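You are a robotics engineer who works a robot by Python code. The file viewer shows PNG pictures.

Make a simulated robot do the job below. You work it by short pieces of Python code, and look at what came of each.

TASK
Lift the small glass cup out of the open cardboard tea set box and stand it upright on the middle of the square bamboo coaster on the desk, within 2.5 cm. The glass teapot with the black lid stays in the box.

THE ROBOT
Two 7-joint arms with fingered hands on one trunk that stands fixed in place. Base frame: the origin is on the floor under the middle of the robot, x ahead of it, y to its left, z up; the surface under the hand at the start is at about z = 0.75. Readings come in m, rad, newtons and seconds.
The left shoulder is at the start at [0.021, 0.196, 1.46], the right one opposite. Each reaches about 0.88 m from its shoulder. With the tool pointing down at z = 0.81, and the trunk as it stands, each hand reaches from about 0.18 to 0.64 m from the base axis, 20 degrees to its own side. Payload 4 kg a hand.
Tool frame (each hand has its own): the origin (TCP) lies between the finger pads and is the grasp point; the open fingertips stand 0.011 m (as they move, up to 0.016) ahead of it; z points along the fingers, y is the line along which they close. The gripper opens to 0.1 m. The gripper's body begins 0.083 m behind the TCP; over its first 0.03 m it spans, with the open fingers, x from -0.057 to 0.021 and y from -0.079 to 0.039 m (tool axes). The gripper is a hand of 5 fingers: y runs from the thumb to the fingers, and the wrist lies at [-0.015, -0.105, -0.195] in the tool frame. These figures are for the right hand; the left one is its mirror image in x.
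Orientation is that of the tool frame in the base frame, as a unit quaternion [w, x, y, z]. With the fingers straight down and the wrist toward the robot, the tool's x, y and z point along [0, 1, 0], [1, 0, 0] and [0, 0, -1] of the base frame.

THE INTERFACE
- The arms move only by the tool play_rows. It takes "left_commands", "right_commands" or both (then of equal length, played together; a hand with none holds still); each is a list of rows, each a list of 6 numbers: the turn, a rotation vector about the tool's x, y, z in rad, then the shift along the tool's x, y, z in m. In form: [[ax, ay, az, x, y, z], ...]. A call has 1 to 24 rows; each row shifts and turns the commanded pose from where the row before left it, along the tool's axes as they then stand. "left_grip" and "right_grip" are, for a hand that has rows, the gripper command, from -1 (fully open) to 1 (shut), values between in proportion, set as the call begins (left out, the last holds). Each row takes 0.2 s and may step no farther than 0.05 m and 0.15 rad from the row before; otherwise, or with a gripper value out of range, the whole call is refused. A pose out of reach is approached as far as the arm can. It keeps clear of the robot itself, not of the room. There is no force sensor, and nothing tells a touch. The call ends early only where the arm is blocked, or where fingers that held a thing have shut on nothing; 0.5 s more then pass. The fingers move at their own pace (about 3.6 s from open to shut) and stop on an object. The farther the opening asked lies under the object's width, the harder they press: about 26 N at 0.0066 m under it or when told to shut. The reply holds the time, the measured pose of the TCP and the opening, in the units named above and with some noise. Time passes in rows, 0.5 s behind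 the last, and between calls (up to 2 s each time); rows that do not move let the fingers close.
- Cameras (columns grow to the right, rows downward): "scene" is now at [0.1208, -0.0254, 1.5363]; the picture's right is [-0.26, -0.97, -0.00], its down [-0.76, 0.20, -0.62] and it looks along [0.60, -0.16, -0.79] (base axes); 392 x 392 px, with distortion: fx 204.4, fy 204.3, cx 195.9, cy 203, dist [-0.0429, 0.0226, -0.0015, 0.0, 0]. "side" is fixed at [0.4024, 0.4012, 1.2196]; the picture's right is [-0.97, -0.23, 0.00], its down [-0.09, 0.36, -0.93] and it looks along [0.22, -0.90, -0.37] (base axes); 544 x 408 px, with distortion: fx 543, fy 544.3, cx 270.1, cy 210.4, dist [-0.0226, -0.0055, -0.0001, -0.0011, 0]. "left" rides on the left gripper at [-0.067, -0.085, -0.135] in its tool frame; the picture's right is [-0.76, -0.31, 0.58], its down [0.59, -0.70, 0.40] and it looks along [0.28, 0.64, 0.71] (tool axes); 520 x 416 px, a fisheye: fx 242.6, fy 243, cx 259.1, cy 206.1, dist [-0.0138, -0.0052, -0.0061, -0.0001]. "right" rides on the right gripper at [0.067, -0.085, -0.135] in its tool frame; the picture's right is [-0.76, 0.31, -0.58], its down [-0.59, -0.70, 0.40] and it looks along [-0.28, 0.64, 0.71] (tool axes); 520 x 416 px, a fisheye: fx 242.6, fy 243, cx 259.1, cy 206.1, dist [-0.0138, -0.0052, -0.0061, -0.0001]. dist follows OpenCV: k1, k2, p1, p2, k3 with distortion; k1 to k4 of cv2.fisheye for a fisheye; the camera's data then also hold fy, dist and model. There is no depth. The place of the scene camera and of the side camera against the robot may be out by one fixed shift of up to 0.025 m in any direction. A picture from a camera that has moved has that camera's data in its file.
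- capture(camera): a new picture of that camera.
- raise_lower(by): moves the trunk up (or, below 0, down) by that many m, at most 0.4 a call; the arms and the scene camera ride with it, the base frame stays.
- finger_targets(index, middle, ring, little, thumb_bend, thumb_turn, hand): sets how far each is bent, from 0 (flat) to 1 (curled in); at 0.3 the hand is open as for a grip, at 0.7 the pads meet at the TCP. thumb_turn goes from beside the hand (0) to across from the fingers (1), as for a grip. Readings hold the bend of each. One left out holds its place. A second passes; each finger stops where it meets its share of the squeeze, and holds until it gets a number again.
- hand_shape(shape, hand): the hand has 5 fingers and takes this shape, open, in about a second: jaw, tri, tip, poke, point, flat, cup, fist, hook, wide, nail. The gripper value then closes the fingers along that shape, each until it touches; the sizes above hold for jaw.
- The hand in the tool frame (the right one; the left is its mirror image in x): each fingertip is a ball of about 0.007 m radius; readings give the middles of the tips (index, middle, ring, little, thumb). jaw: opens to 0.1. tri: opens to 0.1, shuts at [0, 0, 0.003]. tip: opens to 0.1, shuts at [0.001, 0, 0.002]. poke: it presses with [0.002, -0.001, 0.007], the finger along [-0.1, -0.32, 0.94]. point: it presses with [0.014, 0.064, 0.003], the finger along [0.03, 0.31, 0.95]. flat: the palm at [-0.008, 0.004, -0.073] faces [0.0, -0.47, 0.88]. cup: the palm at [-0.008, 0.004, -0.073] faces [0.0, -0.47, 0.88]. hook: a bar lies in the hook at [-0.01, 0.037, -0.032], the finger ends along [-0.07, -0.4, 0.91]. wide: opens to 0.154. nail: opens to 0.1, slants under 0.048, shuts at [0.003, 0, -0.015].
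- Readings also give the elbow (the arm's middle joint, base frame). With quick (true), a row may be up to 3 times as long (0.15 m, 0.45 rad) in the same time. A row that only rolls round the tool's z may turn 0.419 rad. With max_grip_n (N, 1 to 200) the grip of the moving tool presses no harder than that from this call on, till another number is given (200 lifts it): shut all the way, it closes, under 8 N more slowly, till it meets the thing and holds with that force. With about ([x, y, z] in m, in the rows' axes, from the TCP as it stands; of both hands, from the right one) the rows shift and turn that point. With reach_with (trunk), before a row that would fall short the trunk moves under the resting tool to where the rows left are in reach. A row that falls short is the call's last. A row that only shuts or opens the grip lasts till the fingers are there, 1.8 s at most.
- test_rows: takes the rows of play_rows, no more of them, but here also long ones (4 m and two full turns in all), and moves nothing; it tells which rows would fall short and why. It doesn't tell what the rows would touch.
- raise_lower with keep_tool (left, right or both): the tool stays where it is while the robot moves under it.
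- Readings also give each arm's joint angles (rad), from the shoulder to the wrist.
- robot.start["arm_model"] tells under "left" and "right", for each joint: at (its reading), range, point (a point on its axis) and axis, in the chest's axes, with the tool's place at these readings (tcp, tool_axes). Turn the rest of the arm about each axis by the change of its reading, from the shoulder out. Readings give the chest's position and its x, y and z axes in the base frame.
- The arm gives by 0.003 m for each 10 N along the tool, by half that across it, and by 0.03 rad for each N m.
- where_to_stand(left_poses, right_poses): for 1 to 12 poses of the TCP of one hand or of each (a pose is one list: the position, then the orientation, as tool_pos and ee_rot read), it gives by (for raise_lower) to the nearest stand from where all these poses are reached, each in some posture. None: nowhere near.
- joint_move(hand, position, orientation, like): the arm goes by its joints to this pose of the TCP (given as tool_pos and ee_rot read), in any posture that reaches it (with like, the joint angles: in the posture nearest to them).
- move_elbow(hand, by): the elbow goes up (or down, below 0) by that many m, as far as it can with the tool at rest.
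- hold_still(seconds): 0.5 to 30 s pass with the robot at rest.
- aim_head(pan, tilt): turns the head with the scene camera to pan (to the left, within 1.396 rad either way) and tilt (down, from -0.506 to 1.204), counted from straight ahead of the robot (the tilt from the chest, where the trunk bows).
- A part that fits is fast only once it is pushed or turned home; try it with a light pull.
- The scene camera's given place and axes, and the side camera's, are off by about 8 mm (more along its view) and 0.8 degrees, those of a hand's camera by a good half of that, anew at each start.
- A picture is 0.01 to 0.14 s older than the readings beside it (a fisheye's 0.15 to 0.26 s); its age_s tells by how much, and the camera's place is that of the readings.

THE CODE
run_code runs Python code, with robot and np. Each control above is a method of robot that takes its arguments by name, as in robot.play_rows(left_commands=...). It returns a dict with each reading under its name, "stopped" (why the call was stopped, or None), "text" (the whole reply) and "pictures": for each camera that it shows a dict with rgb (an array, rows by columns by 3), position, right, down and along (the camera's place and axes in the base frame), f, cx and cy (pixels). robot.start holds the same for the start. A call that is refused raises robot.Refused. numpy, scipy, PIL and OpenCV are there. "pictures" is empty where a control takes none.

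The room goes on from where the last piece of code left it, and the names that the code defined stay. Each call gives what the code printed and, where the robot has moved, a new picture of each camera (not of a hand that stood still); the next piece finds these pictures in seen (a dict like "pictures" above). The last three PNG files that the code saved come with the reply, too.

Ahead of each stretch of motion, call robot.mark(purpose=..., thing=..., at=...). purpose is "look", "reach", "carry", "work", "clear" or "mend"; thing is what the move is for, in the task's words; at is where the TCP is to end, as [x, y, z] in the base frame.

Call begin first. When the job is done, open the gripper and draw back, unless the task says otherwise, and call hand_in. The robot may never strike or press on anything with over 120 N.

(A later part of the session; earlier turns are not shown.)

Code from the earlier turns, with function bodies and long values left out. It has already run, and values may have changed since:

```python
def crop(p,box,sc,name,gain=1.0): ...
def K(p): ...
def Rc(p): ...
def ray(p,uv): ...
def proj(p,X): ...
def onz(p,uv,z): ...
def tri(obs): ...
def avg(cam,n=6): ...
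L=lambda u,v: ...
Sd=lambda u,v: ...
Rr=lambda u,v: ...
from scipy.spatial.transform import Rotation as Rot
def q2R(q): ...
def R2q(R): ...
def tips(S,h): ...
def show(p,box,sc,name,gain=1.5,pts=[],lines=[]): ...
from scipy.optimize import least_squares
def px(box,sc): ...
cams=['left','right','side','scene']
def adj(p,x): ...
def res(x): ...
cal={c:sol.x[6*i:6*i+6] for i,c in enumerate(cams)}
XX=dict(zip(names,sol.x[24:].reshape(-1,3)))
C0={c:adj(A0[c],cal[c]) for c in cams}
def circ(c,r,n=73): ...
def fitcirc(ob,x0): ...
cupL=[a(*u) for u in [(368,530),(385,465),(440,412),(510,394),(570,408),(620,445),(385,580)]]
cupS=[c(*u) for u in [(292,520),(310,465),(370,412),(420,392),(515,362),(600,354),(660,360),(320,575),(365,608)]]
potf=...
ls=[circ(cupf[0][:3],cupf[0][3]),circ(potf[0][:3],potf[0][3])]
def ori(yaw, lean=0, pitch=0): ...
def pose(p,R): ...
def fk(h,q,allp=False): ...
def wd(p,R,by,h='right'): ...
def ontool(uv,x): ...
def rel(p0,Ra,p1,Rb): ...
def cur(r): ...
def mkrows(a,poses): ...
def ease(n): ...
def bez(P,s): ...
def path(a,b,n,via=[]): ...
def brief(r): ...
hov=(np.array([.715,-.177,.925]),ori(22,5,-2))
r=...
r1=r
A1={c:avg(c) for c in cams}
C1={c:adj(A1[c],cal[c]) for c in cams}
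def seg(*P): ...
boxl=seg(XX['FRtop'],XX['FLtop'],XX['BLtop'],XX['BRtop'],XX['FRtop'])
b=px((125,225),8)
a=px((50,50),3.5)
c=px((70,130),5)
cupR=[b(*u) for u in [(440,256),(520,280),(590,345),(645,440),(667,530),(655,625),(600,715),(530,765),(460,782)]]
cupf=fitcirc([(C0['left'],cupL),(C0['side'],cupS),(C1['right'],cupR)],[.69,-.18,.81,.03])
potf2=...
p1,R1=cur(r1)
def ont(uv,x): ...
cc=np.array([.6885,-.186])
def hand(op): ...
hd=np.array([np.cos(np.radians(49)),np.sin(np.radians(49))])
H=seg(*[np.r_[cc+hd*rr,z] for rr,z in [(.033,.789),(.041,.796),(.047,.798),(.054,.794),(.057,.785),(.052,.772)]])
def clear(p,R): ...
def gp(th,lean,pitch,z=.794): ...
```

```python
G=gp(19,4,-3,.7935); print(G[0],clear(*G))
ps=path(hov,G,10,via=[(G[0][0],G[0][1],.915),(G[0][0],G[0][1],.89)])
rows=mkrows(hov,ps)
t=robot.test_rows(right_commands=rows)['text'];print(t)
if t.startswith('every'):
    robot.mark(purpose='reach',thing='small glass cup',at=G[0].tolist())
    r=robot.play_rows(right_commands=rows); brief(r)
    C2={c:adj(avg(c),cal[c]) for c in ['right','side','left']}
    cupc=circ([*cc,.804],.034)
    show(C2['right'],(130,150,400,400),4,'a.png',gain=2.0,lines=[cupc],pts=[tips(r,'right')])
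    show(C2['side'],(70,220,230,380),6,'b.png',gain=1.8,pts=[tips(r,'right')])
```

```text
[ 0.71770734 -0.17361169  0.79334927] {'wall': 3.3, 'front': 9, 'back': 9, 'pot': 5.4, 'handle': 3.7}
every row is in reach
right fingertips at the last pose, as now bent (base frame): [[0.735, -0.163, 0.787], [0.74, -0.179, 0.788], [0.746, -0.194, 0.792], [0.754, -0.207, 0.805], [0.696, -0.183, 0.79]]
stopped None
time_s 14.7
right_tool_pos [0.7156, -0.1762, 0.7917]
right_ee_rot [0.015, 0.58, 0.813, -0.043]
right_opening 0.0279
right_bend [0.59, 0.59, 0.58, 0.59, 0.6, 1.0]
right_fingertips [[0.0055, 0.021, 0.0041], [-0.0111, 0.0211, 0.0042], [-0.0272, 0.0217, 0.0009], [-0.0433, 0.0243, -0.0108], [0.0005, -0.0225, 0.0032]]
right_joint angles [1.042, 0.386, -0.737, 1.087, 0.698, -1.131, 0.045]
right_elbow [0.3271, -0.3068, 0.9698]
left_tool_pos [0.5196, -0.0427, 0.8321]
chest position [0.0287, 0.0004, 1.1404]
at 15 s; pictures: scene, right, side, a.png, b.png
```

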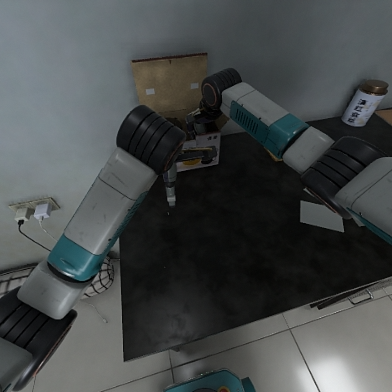

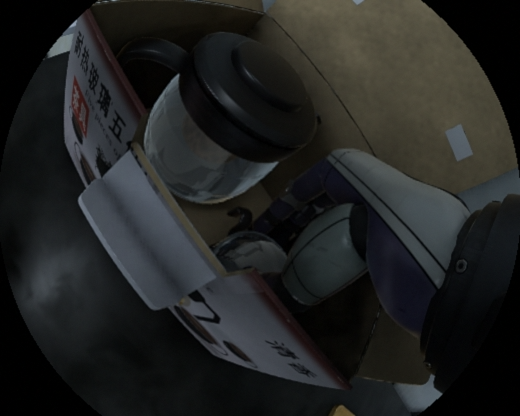

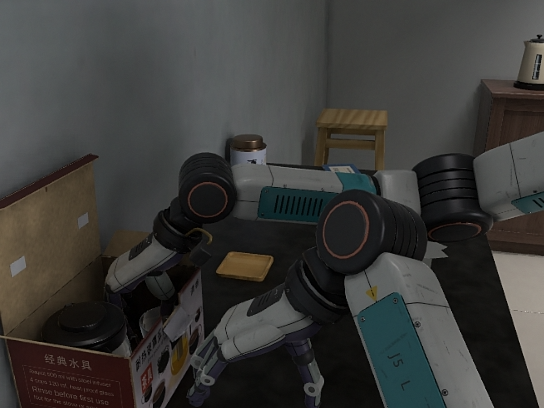

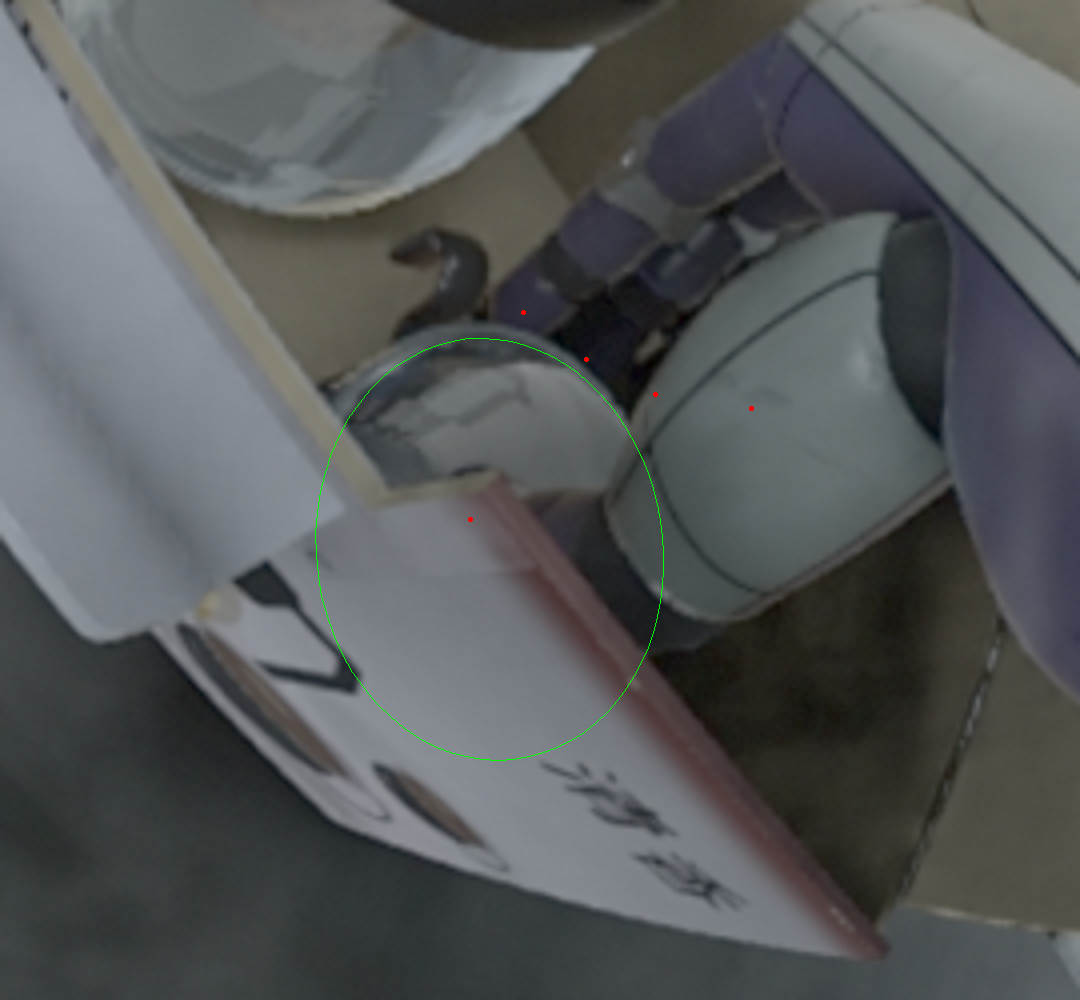

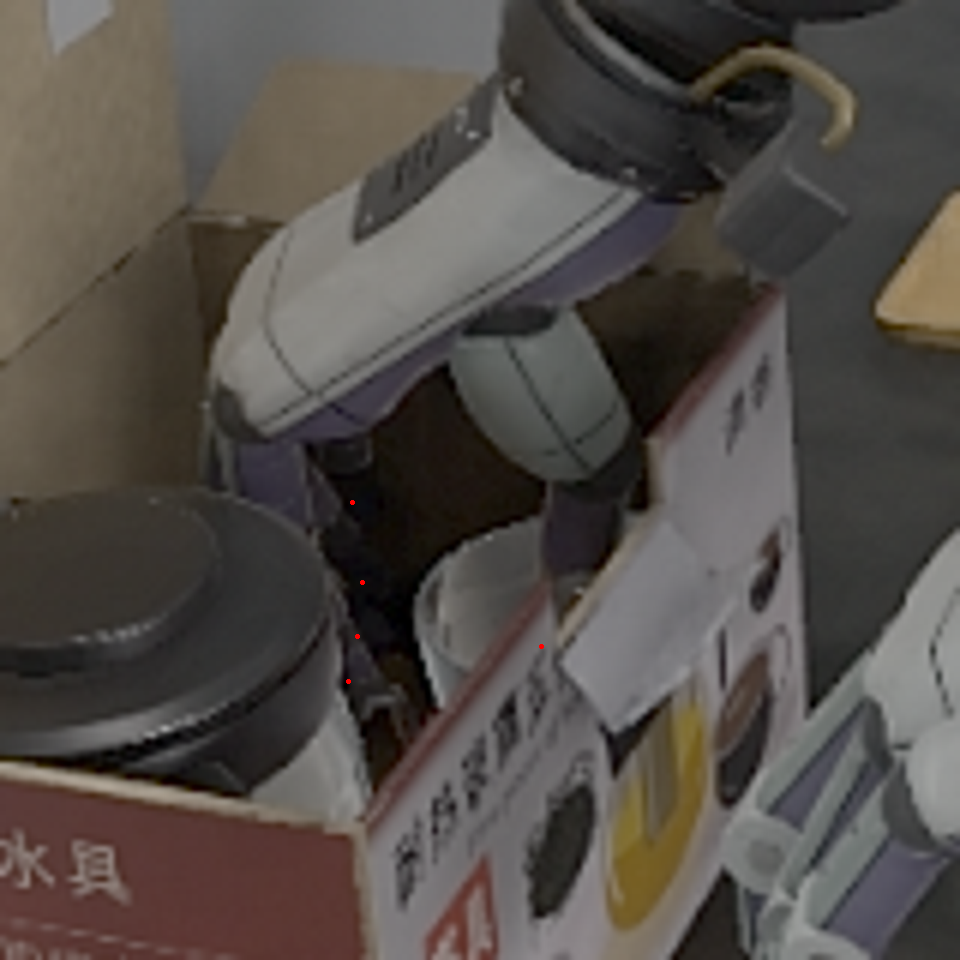

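```python
robot.mark(purpose='reach',thing='small glass cup',at=G[0].tolist())
d=G[1].T@np.array([.002,.0025,.0005])
r=robot.play_rows(right_commands=[[0,0,0]+d.tolist()]+[[0]*6]*5,right_grip=1,max_grip_n=20); brief(r)
C3={c:adj(avg(c),cal[c]) for c in ['right','side']}
show(C3['right'],(130,150,400,400),4,'a.png',gain=2.0,lines=[cupc],pts=[tips(r,'right')])
show(C3['side'],(70,220,230,380),6,'b.png',gain=1.8,pts=[tips(r,'right')])
```

```text
stopped None
time_s 16.4
right_tool_pos [0.7206, -0.1729, 0.792]
right_ee_rot [0.014, 0.58, 0.814, -0.042]
right_opening 0.0019
right_bend [0.67, 0.7, 0.71, 0.71, 0.7, 1.0]
right_fingertips [[0.0063, 0.0109, 0.0026], [-0.0116, 0.0064, 0.0039], [-0.0267, 0.0039, 0.0013], [-0.0428, 0.0073, -0.0123], [-0.0001, -0.0096, 0.0029]]
right_joint angles [1.051, 0.377, -0.738, 1.072, 0.698, -1.127, 0.044]
right_elbow [0.3294, -0.3055, 0.9683]
left_tool_pos [0.5196, -0.0423, 0.8318]
chest position [0.0284, -0.0002, 1.1399]
at 16 s; pictures: scene, right, side, a.png, b.png
```

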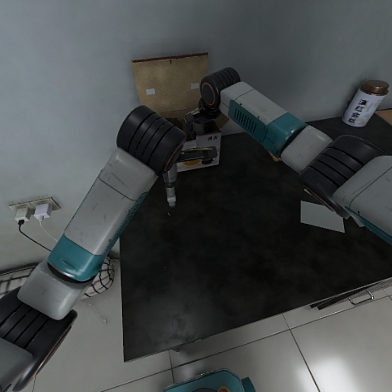

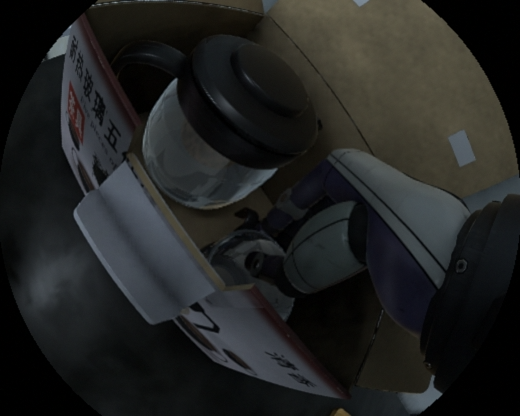

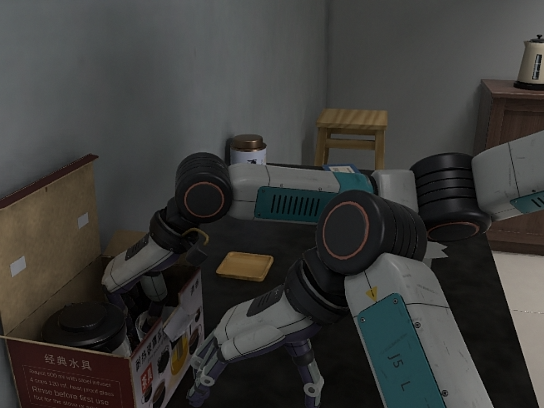

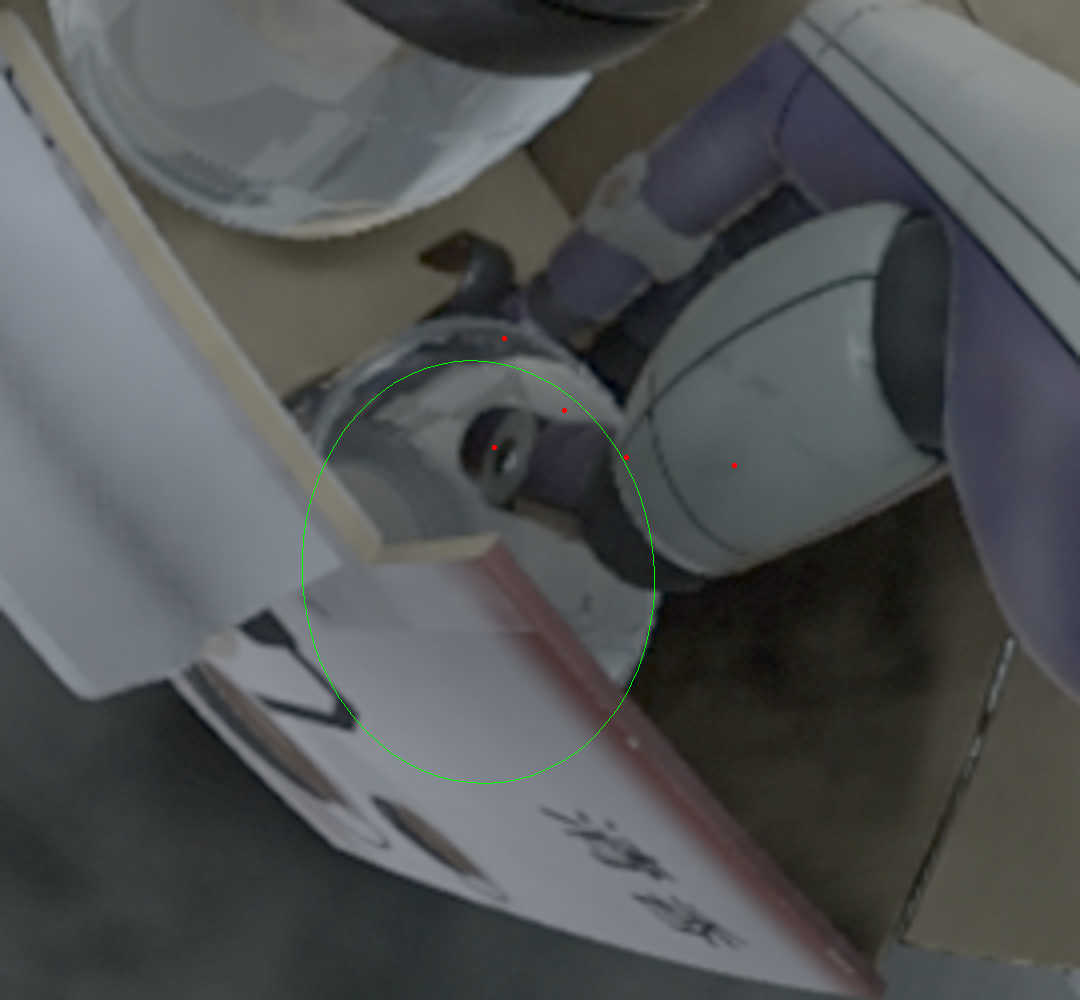

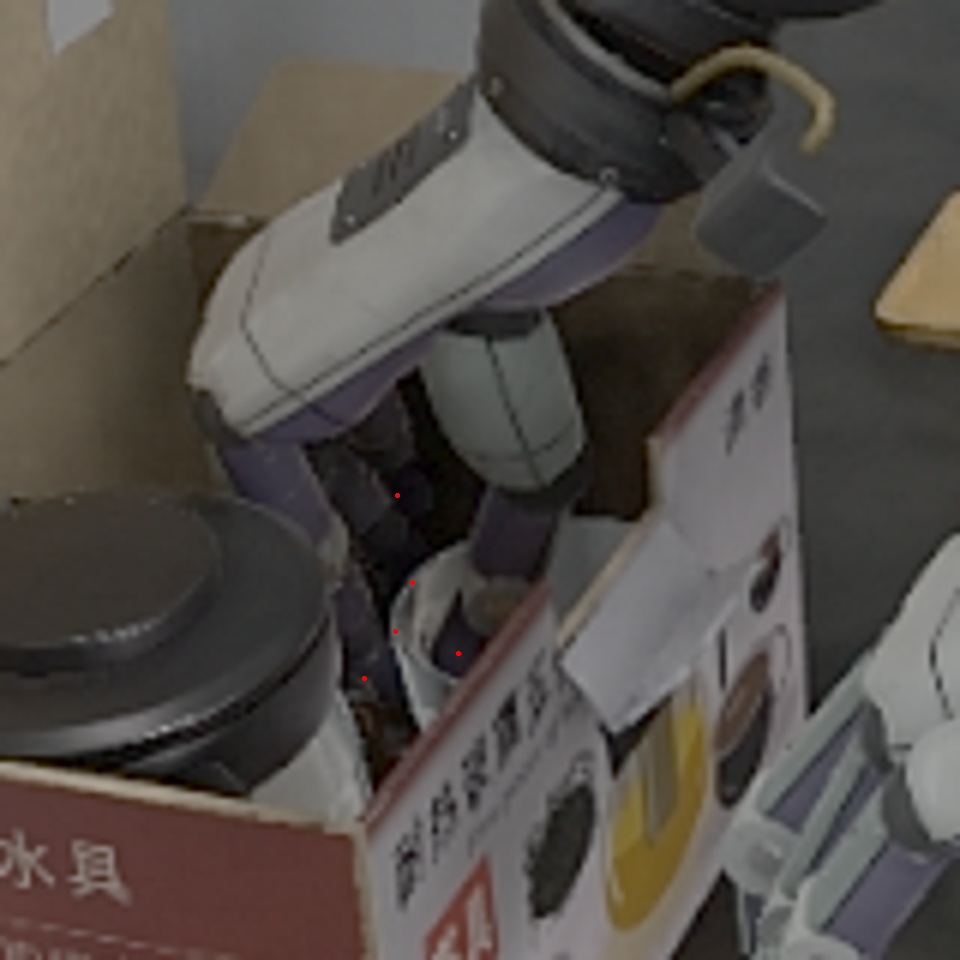

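```python
rg=r
G2=(np.array([.7195,-.173,.7925]),G[1])
UP=(np.array([.7165,-.174,.965]),G[1])
ps=path(G2,UP,11,via=[(.7195,-.173,.90)])
rows=mkrows(G2,ps)
robot.mark(purpose='carry',thing='small glass cup',at=UP[0].tolist())
r=robot.play_rows(right_commands=rows); brief(r)
C4={c:adj(avg(c),cal[c]) for c in cams}
show(C4['right'],(170,180,340,380),5,'a.png',gain=2.0,pts=[tips(r,'right')])
show(C4['side'],(90,160,200,270),9,'b.png',gain=1.6,pts=[tips(r,'right')])
show(C4['scene'],(170,60,240,130),12,'c.png',gain=1.6)
```

```text
stopped None
time_s 18.9
right_tool_pos [0.7157, -0.1735, 0.9649]
right_ee_rot [0.011, 0.58, 0.814, -0.042]
right_opening 0.0
right_bend [0.71, 0.7, 0.72, 0.73, 0.71, 1.0]
right_fingertips [[0.0093, 0.0043, 0.0018], [-0.0094, 0.0058, 0.0044], [-0.0271, 0.001, 0.0011], [-0.0429, 0.0034, -0.013], [0.0003, -0.0049, 0.0024]]
right_joint angles [1.288, 0.41, -0.696, 1.197, 0.789, -1.461, 0.086]
right_elbow [0.3568, -0.3157, 1.0395]
left_tool_pos [0.5196, -0.0424, 0.8318]
chest position [0.0286, -0.0003, 1.1402]
at 19 s; pictures: scene, right, side, a.png, b.png, c.png
```

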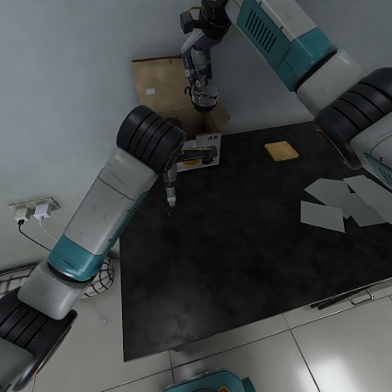

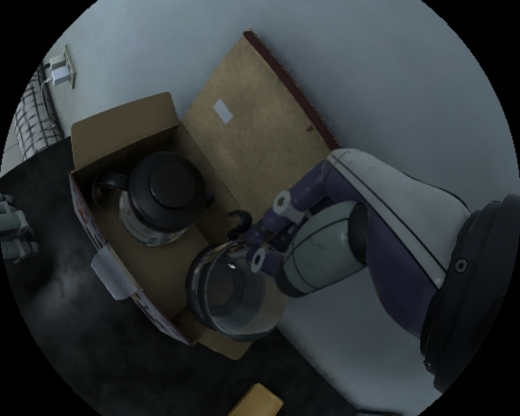

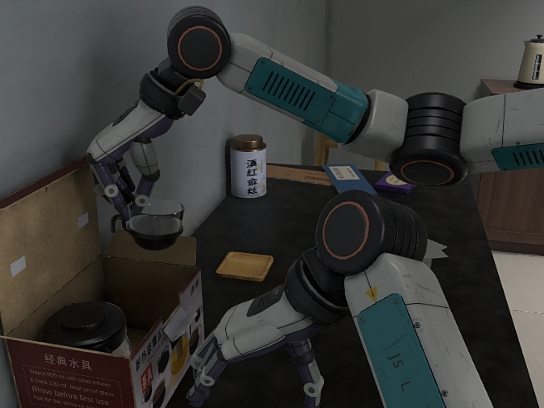

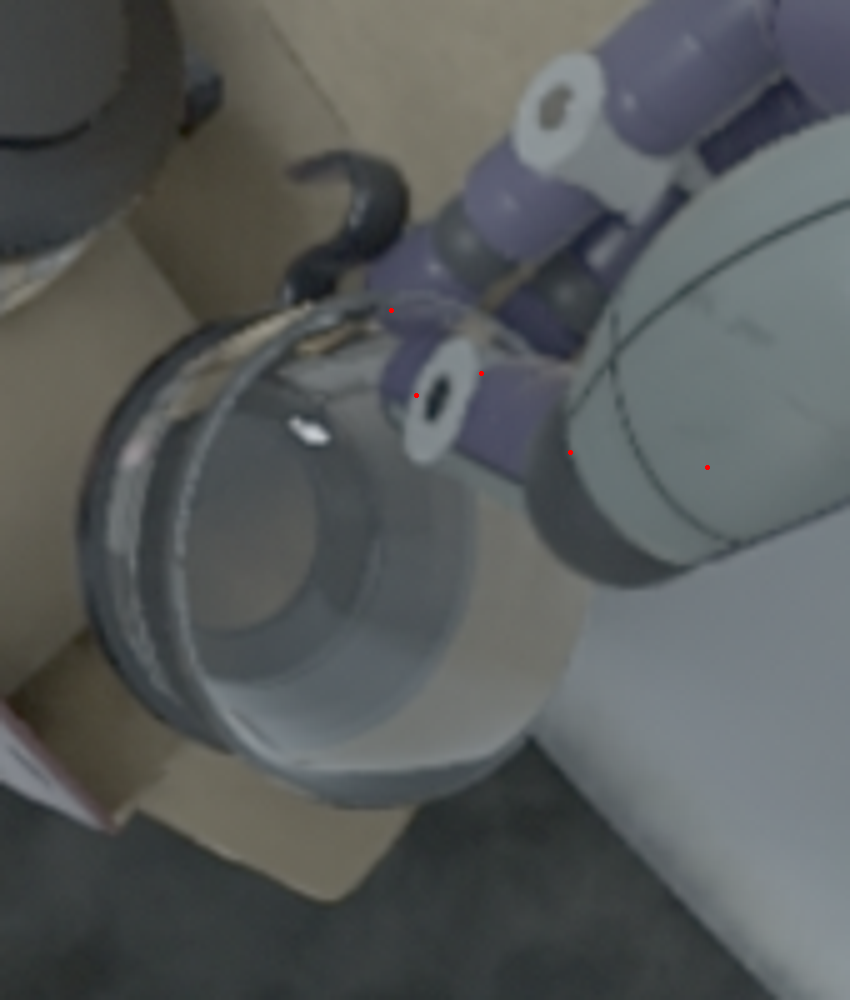

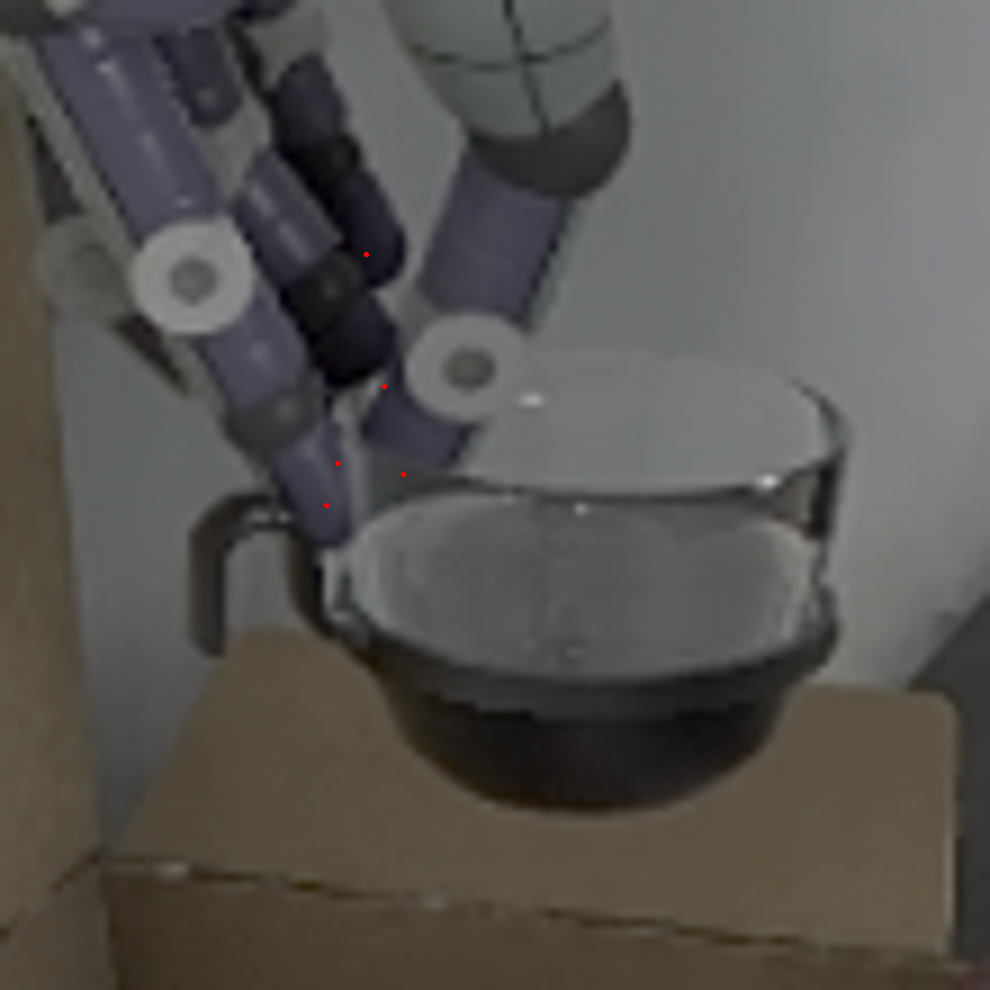

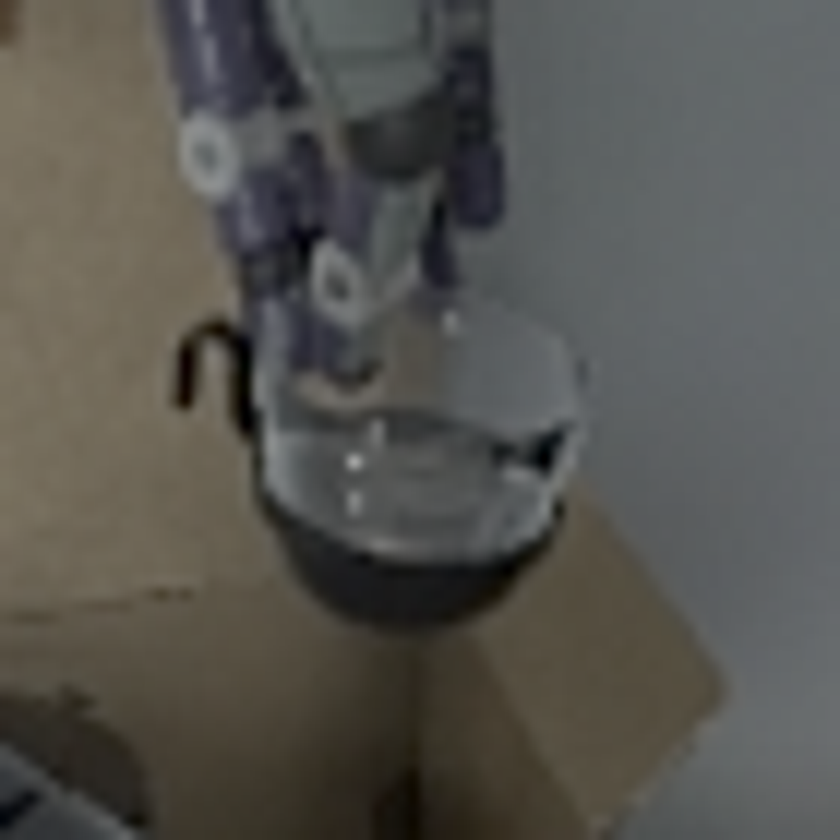

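```python
def circ3(x,n=73,dz=0,rad=None):
    R=Rot.from_rotvec([x[4],x[5],0]).as_matrix()
    return circ([0,0,dz],x[3] if rad is None else rad,n)@R.T+x[:3]
def dres(p,X,uvs):
    U=proj(p,X);out=[]
    for uv in uvs:
        i=np.argmin(np.linalg.norm(U[:-1]-uv,axis=1)); t=U[i+1]-U[i]; t/=np.linalg.norm(t); d=np.array(uv)-U[i]
        out.append(t[0]*d[1]-t[1]*d[0])
    return out
def fit3(ob,x0):
    s=least_squares(lambda x:sum([dres(p,circ3(x,721),u) for p,u in ob],[]),x0,x_scale=[.01]*4+[.3]*2); return s.x,s.fun.round(1)
a=px((170,180),5);b=px((90,160),9)
oR=[a(*u) for u in [(170,560),(190,460),(240,365),(310,312),(400,291),(470,305),(587,610),(560,690),(490,770),(380,808),(290,790),(215,715),(180,640)]]
oS=[b(*u) for u in [(848,435),(820,392),(740,362),(620,348),(800,478),(720,495),(620,499),(500,490),(400,462),(335,412)]]
f,e=fit3([(C4['right'],oR),(C4['side'],oS)],[.685,-.185,.975,.034,0,0]);print(f.round(4),np.degrees(f[4:]),e)
p4,R4=cur(r)
ax=Rot.from_rotvec([f[4],f[5],0]).apply([0,0,1])
print('axis',ax,'in tool',R4.T@ax,R4.T@(f[:3]-p4))
l3=[circ3(f),circ3(f,dz=-.053,rad=.019),circ3(f,dz=-.027,rad=.0355)]
show(C4['side'],(90,160,200,270),9,'a.png',gain=1.6,lines=l3)
show(C4['scene'],(170,60,240,130),12,'b.png',gain=1.6,lines=l3)
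co=[tri([(C0['left'],L(*u)),(C0['side'],Sd(*v)),(C0['right'],Rr(*w))]) for u,v,w in [((898,203),(922,207),(692,812)),((988,285),(1094,227),(836,925)),((915,362),(1050,315),(750,1052)),((826,270),(864,287),(597,932))]]
for x in co: print(x)
cm=np.mean([x[0] for x in co],0);print(cm)
show(C4['side'],(200,235,290,295),11,'c.png',gain=1.3,pts=[np.array([x[0] for x in co]),np.array([[*x[0][:2],.7474] for x in co]),cm])
```

```text
[ 0.6904 -0.1878  0.969   0.0354  0.1148 -0.0933] [ 6.57774507 -5.34709786] [-0.5 -0.5  0.8  0.5  0.3  0.4 -1.1 -0.1  0.2 -0.1  0.1 -1.1 -0.8  2.
  1.4  0.6 -0.4  1.3  0.9  0.5  0.5 -0.2 -1.8]
axis [-0.09298437 -0.11438494  0.98907532] in tool [-0.1431912  -0.17985941 -0.97321471] [-0.00551239 -0.02873756 -0.00215048]
(array([ 0.6587, -0.4225,  0.8085]), [array([-5.3,  9.3]), array([ 4.7, -6.8]), array([7.8, 0.8])])
(array([ 0.6126, -0.4749,  0.7901]), [array([-3.7, -5.8]), array([ -5.5, -12.3]), array([-14.5,  12.1])])
(array([ 0.6292, -0.4749,  0.7047]), [array([ 6.1, -9.5]), array([-3.1,  5.6]), array([-9.6, -2.5])])
(array([ 0.6734, -0.4096,  0.7421]), [array([4.4, 8.1]), array([10. ,  9.1]), array([ 13.6, -15. ])])
[ 0.643475 -0.445475  0.76135 ]
at 19 s; pictures: a.png, b.png, c.png
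```

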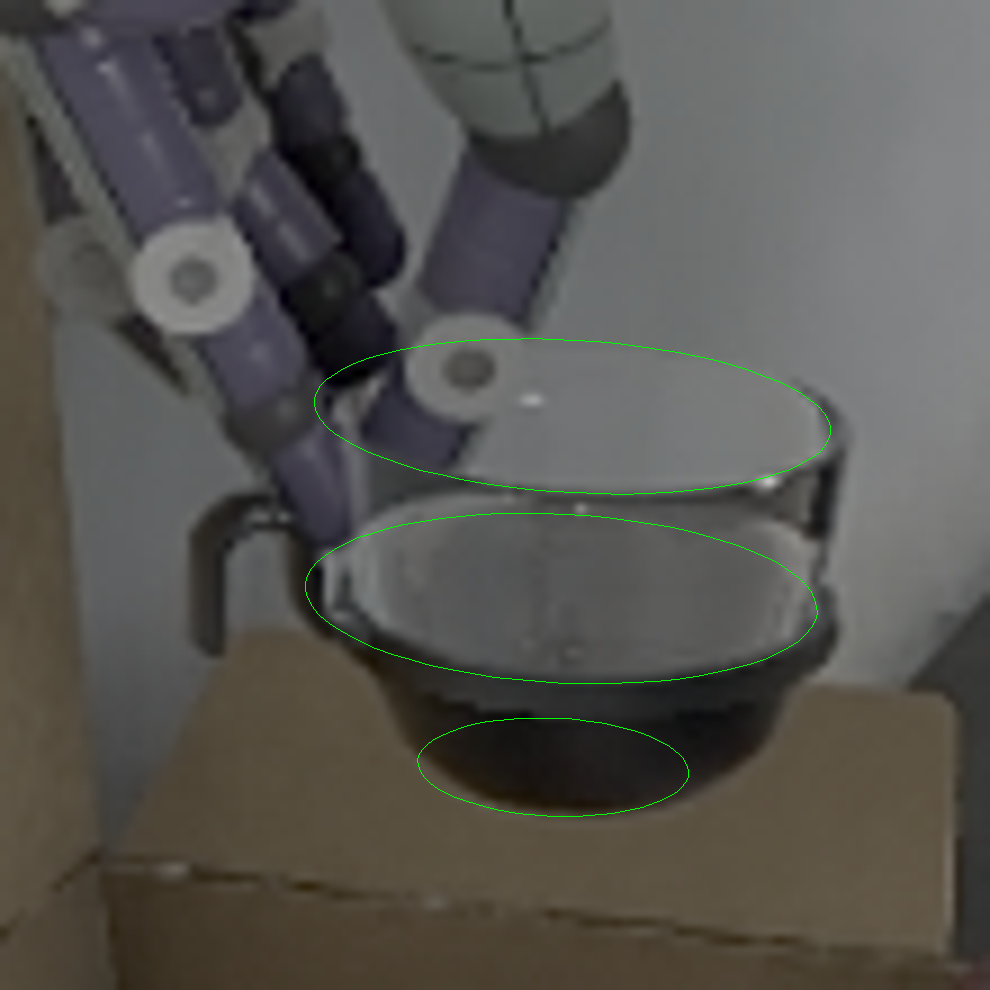

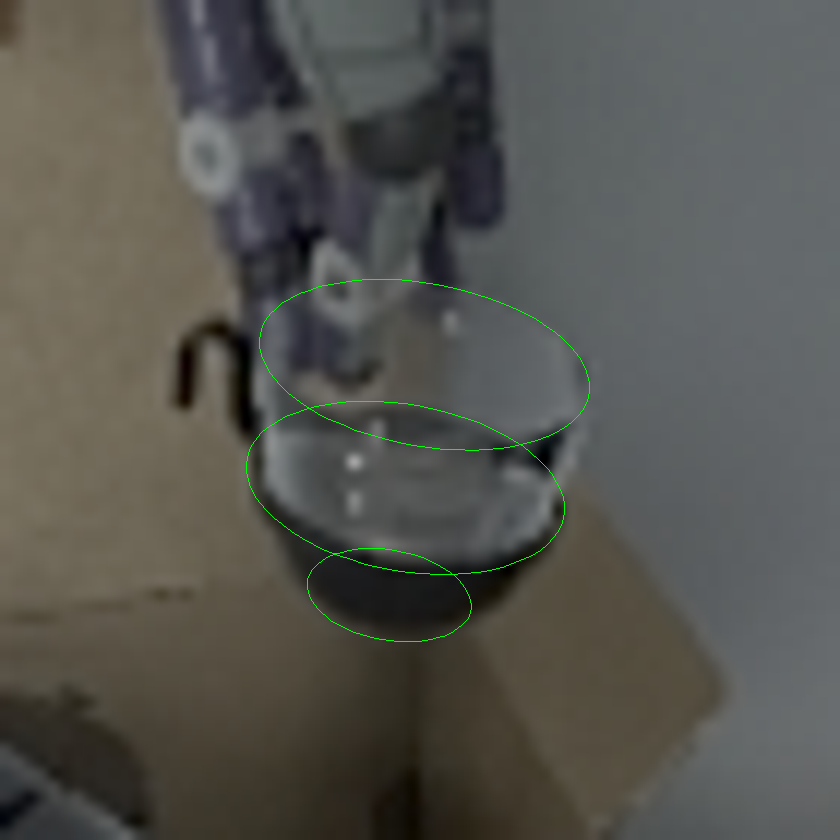

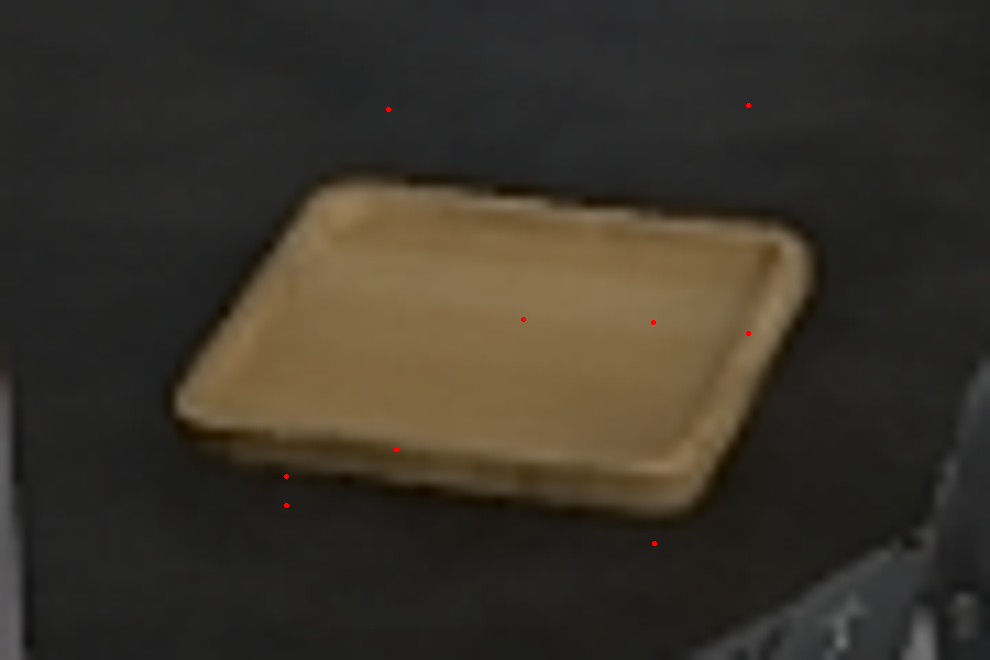

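```python
co=[tri([(C0['left'],L(*u)),(C0['side'],Sd(*v)),(C0['right'],Rr(*w))]) for u,v,w in [((898,203),(922,207),(836,925)),((988,285),(1094,227),(750,1050)),((915,360),(1050,312),(597,932)),((826,270),(864,287),(692,812))]]
for x in co: print(x)
cm=np.mean([x[0] for x in co],0);print(cm)
axT=R4.T@ax; rimT=R4.T@(f[:3]-p4); botT=rimT-axT*.053
print(np.degrees(np.arcsin(axT[:2])),botT)
Rp=ori(-8,7.5,-10); print('axis',Rp@axT)
pp=np.r_[cm[:2],.7525]-Rp@botT; print(pp)
PRE=(pp+[0,0,.02],Rp)
ps=path(UP,PRE,18,via=[(.695,-.36,1.0),(pp[0],pp[1],.95)])
rows=mkrows(UP,ps)
print(np.round([p+R@botT for p,R in ps],3),np.linalg.norm(np.array(rows)[:,3:],axis=1).max())
print(robot.test_rows(right_commands=rows+[rel(*PRE,pp-[0,0,.005],Rp)])['text'])
```

```text
(array([ 0.691 , -0.4932,  0.7572]), [array([ 0. , -0.1]), array([-0.,  0.]), array([-0.1,  0. ])])
(array([ 0.605 , -0.4899,  0.7593]), [array([-0.3,  0.6]), array([ 0.3, -0.3]), array([ 0.7, -0. ])])
(array([ 0.606 , -0.4069,  0.7588]), [array([-0. ,  0.4]), array([-0.2, -0.3]), array([0.2, 0.1])])
(array([ 0.6902, -0.4075,  0.7597]), [array([-0.3,  0.2]), array([ 0.3, -0.2]), array([0.2, 0.1])])
[ 0.64805  -0.449375  0.75875 ]
[ -8.23254966 -10.36157095] [ 0.00207674 -0.01920501  0.0494299 ]
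axis [-0.00834736 -0.01390981  0.99986841]
[ 0.67586433 -0.44884795  0.79769453]
[[ 0.696 -0.186  0.917]
 [ 0.695 -0.195  0.919]
 [ 0.692 -0.209  0.921]
 [ 0.69  -0.228  0.924]
 [ 0.686 -0.251  0.927]
 [ 0.682 -0.276  0.928]
 [ 0.678 -0.304  0.928]
 [ 0.673 -0.333  0.925]
 [ 0.667 -0.363  0.917]
 [ 0.662 -0.39   0.905]
 [ 0.658 -0.413  0.887]
 [ 0.654 -0.43   0.865]
 [ 0.651 -0.44   0.841]
 [ 0.65  -0.446  0.819]
 [ 0.649 -0.449  0.8  ]
 [ 0.648 -0.449  0.785]
 [ 0.648 -0.449  0.776]
 [ 0.648 -0.449  0.772]] 0.031037902083200054
every row is in reach
right fingertips at the last pose, as now bent (base frame): [[0.681, -0.44, 0.789], [0.679, -0.46, 0.79], [0.673, -0.476, 0.796], [0.675, -0.49, 0.811], [0.67, -0.447, 0.792]]
at 19 s; pictures: scene, side
```

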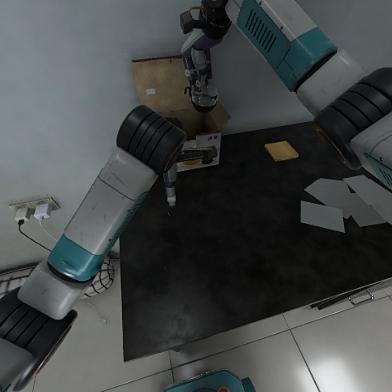

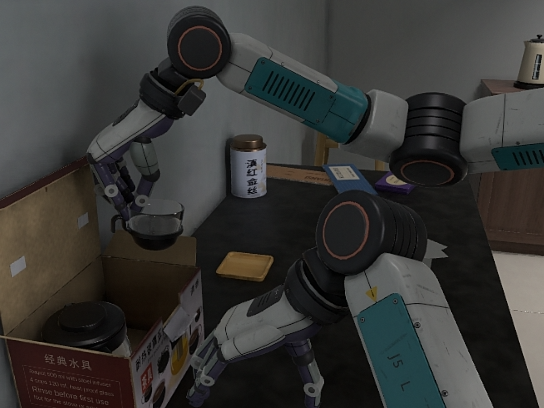

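```python
robot.mark(purpose='carry',thing='small glass cup',at=pp.tolist())
r=robot.play_rows(right_commands=rows); brief(r)
C5={c:adj(avg(c),cal[c]) for c in cams}
p5,R5=cur(r)
toT=lambda X:(X-p4)@R4
l5=[toT(X)@R5.T+p5 for X in l3]
cl=seg(*[x[0] for x in co+co[:1]])
show(C5['right'],(140,180,340,380),5,'a.png',gain=1.6,lines=l5[:1]+[cl])
show(C5['side'],(200,200,290,290),11,'b.png',gain=1.8,pts=[X[::3] for X in l5])
show(C5['scene'],(255,105,320,170),13,'c.png',gain=1.8,pts=[X[::3] for X in l5])
```

```text
stopped None
time_s 23.0
right_tool_pos [0.6763, -0.4492, 0.8177]
right_ee_rot [-0.021, 0.745, 0.658, -0.108]
right_opening 0.0
right_bend [0.7, 0.72, 0.72, 0.73, 0.7, 1.0]
right_fingertips [[0.0048, 0.0061, 0.0015], [-0.0105, 0.0037, 0.0019], [-0.0271, 0.001, 0.0011], [-0.0429, 0.0034, -0.013], [0.0008, -0.0065, 0.002]]
right_joint angles [1.079, 0.695, -0.62, 0.953, 0.719, -1.253, 0.091]
right_elbow [0.291, -0.3998, 1.0051]
left_tool_pos [0.5196, -0.0424, 0.8319]
chest position [0.0292, -0.0002, 1.1385]
at 23 s; pictures: scene, right, side, a.png, b.png, c.png
```

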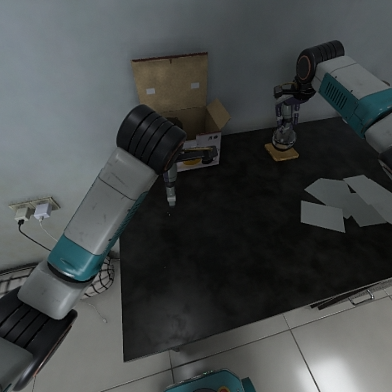

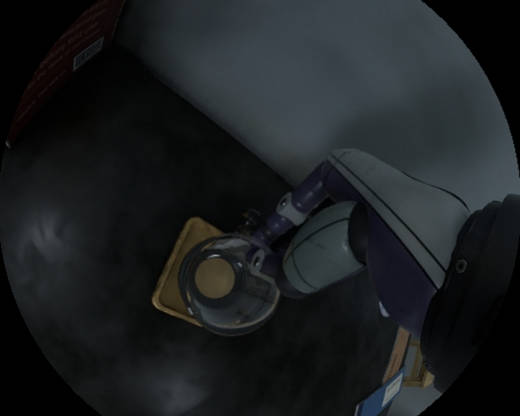

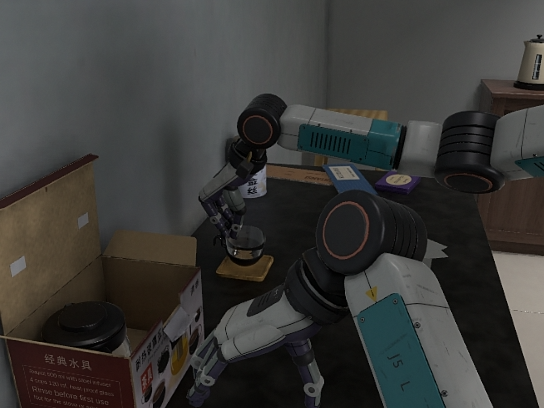

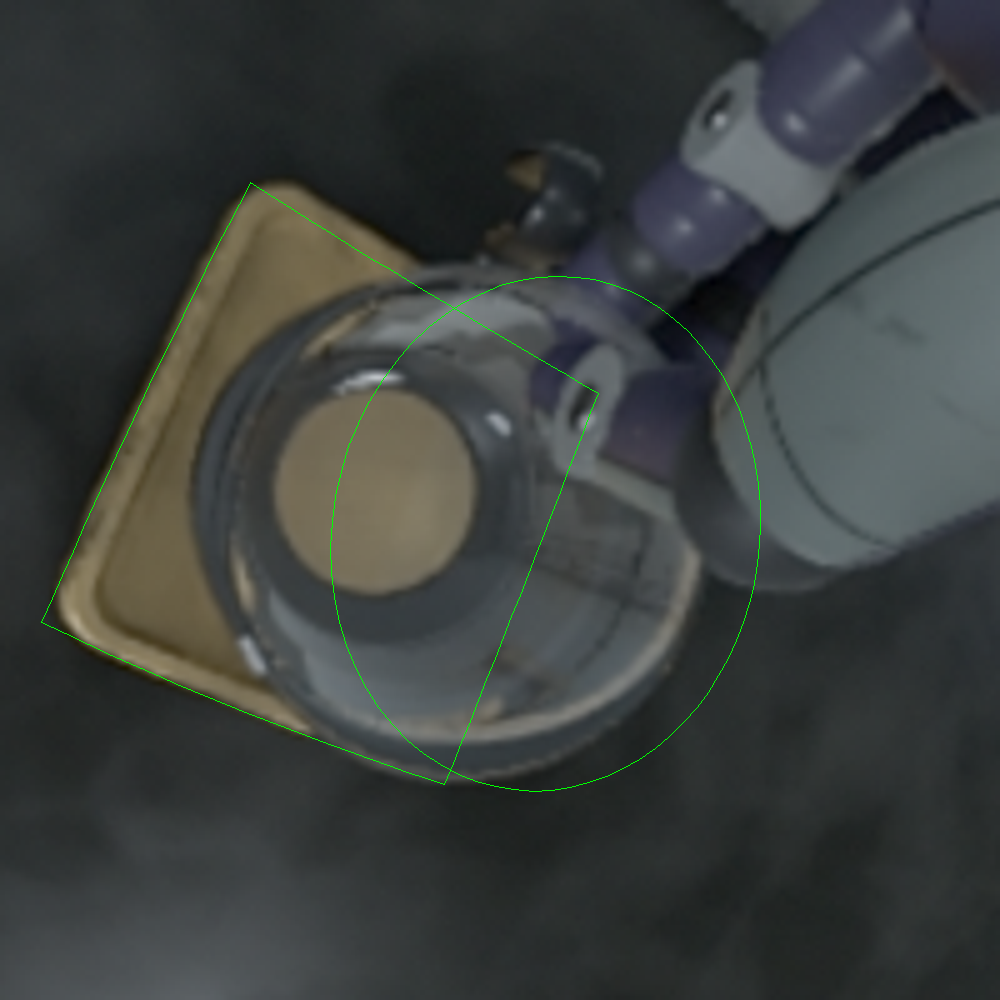

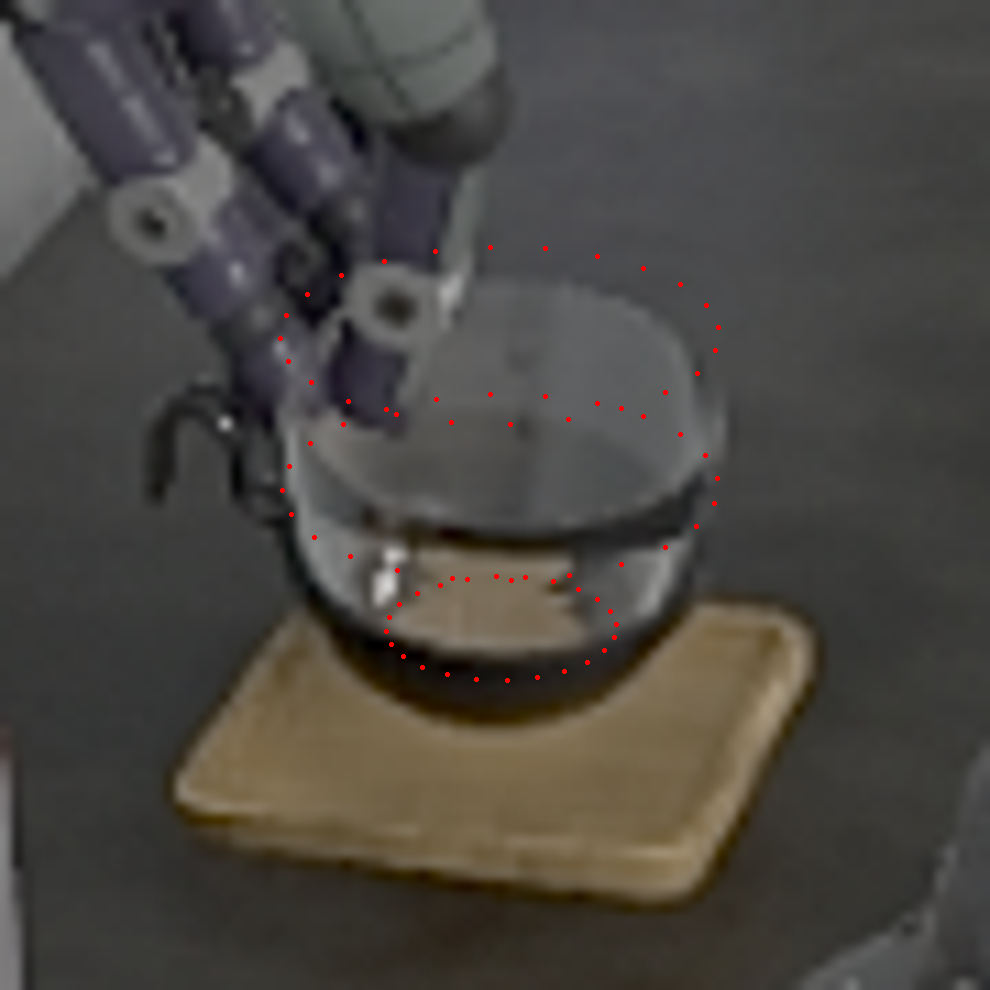

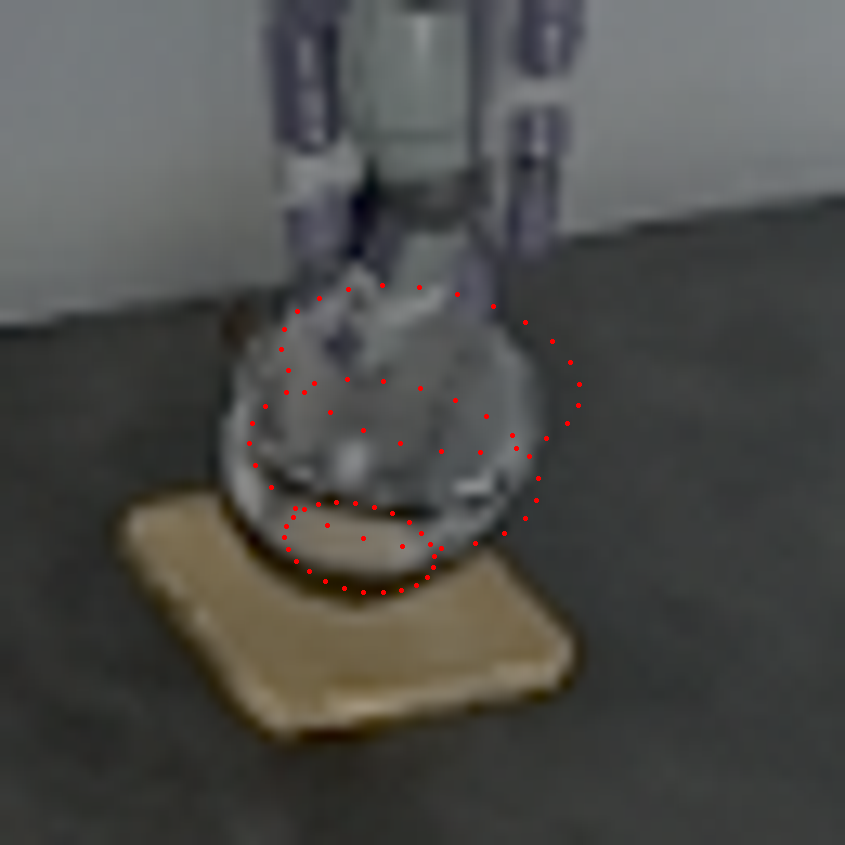

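```python
a=px((140,180),5);b=px((200,200),11)
oR=[a(*u) for u in [(232,500),(255,410),(310,340),(390,293),(480,277),(570,290),(660,360),(700,570),(675,660),(610,735),(520,775),(440,780),(350,755),(265,660),(238,580)]]
oS=[b(*u) for u in [(725,430),(700,350),(630,298),(530,278),(700,490),(620,535),(520,545),(420,533),(330,495),(285,420)]]
f5,e=fit3([(C5['right'],oR),(C5['side'],oS)],[.648,-.44,.82,.035,-.2,0]);print(f5.round(4),np.degrees(f5[4:]),e)
# joint fit with the round opening in the cup's foot
oB=[a(*u) for u in [(275,490),(300,420),(375,388),(450,420),(476,490),(445,565),(375,594),(300,560)]]
def rs(x): return dres(C5['right'],circ3(x,721),oR)+dres(C5['side'],circ3(x,721),oS)+dres(C5['right'],circ3(x,721,dz=-.051,rad=x[6]),oB)
s=least_squares(rs,np.r_[f5,.017],x_scale=[.01]*4+[.3]*2+[.01]); f5b=s.x; print(f5b.round(4),np.degrees(f5b[4:6]),s.fun.round(1))
for ff in (f5,f5b):
    B=circ3(ff,dz=-.053,rad=.019); print(B[:-1].mean(0),B[:,2].min())
C5b={c:adj(avg(c,3),cal[c]) for c in ['right','side','scene']}
l5=[circ3(f5b),circ3(f5b,dz=-.053,rad=.019),circ3(f5b,dz=-.027,rad=.0355)]
show(C5b['right'],(140,180,340,380),5,'a.png',gain=1.6,pts=[X[::2] for X in l5]+[tips(r,'right')])
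show(C5b['side'],(200,200,290,290),11,'b.png',gain=1.8,pts=[X[::3] for X in l5])
show(C5b['scene'],(255,105,320,170),13,'c.png',gain=1.8,pts=[X[::3] for X in l5])
```

```text
[ 0.6456 -0.4447  0.8147  0.0361 -0.1679 -0.0824] [-9.61752124 -4.72186502] [-0.2  0.8  0.4 -0.4 -0.6  0.7  0.6 -1.8 -0.   0.4  0.   0.1  0.9 -0.6
 -1.  -0.3  0.2  0.8  0.6  0.6  0.6  0.  -0.1  0.1 -0.3]
[ 0.6455 -0.4449  0.8147  0.0364 -0.1328 -0.1147  0.0187] [-7.60905078 -6.57273859] [-0.2  1.   0.6 -0.3 -0.9  0.1  0.  -1.5  0.5  1.   0.3  0.   0.6 -1.
 -1.2 -0.5  0.6  1.3  1.   0.2  0.6  0.4  0.5  0.8 -0.2  0.1  0.7  0.1
  0.1 -0.2 -0.3 -0.4 -0.1]
[ 0.64994872 -0.45356503  0.76260957] 0.75907800856374
[ 0.65153926 -0.45186506  0.76253781] 0.7592209515230885
at 23 s; pictures: a.png, b.png, c.png
```

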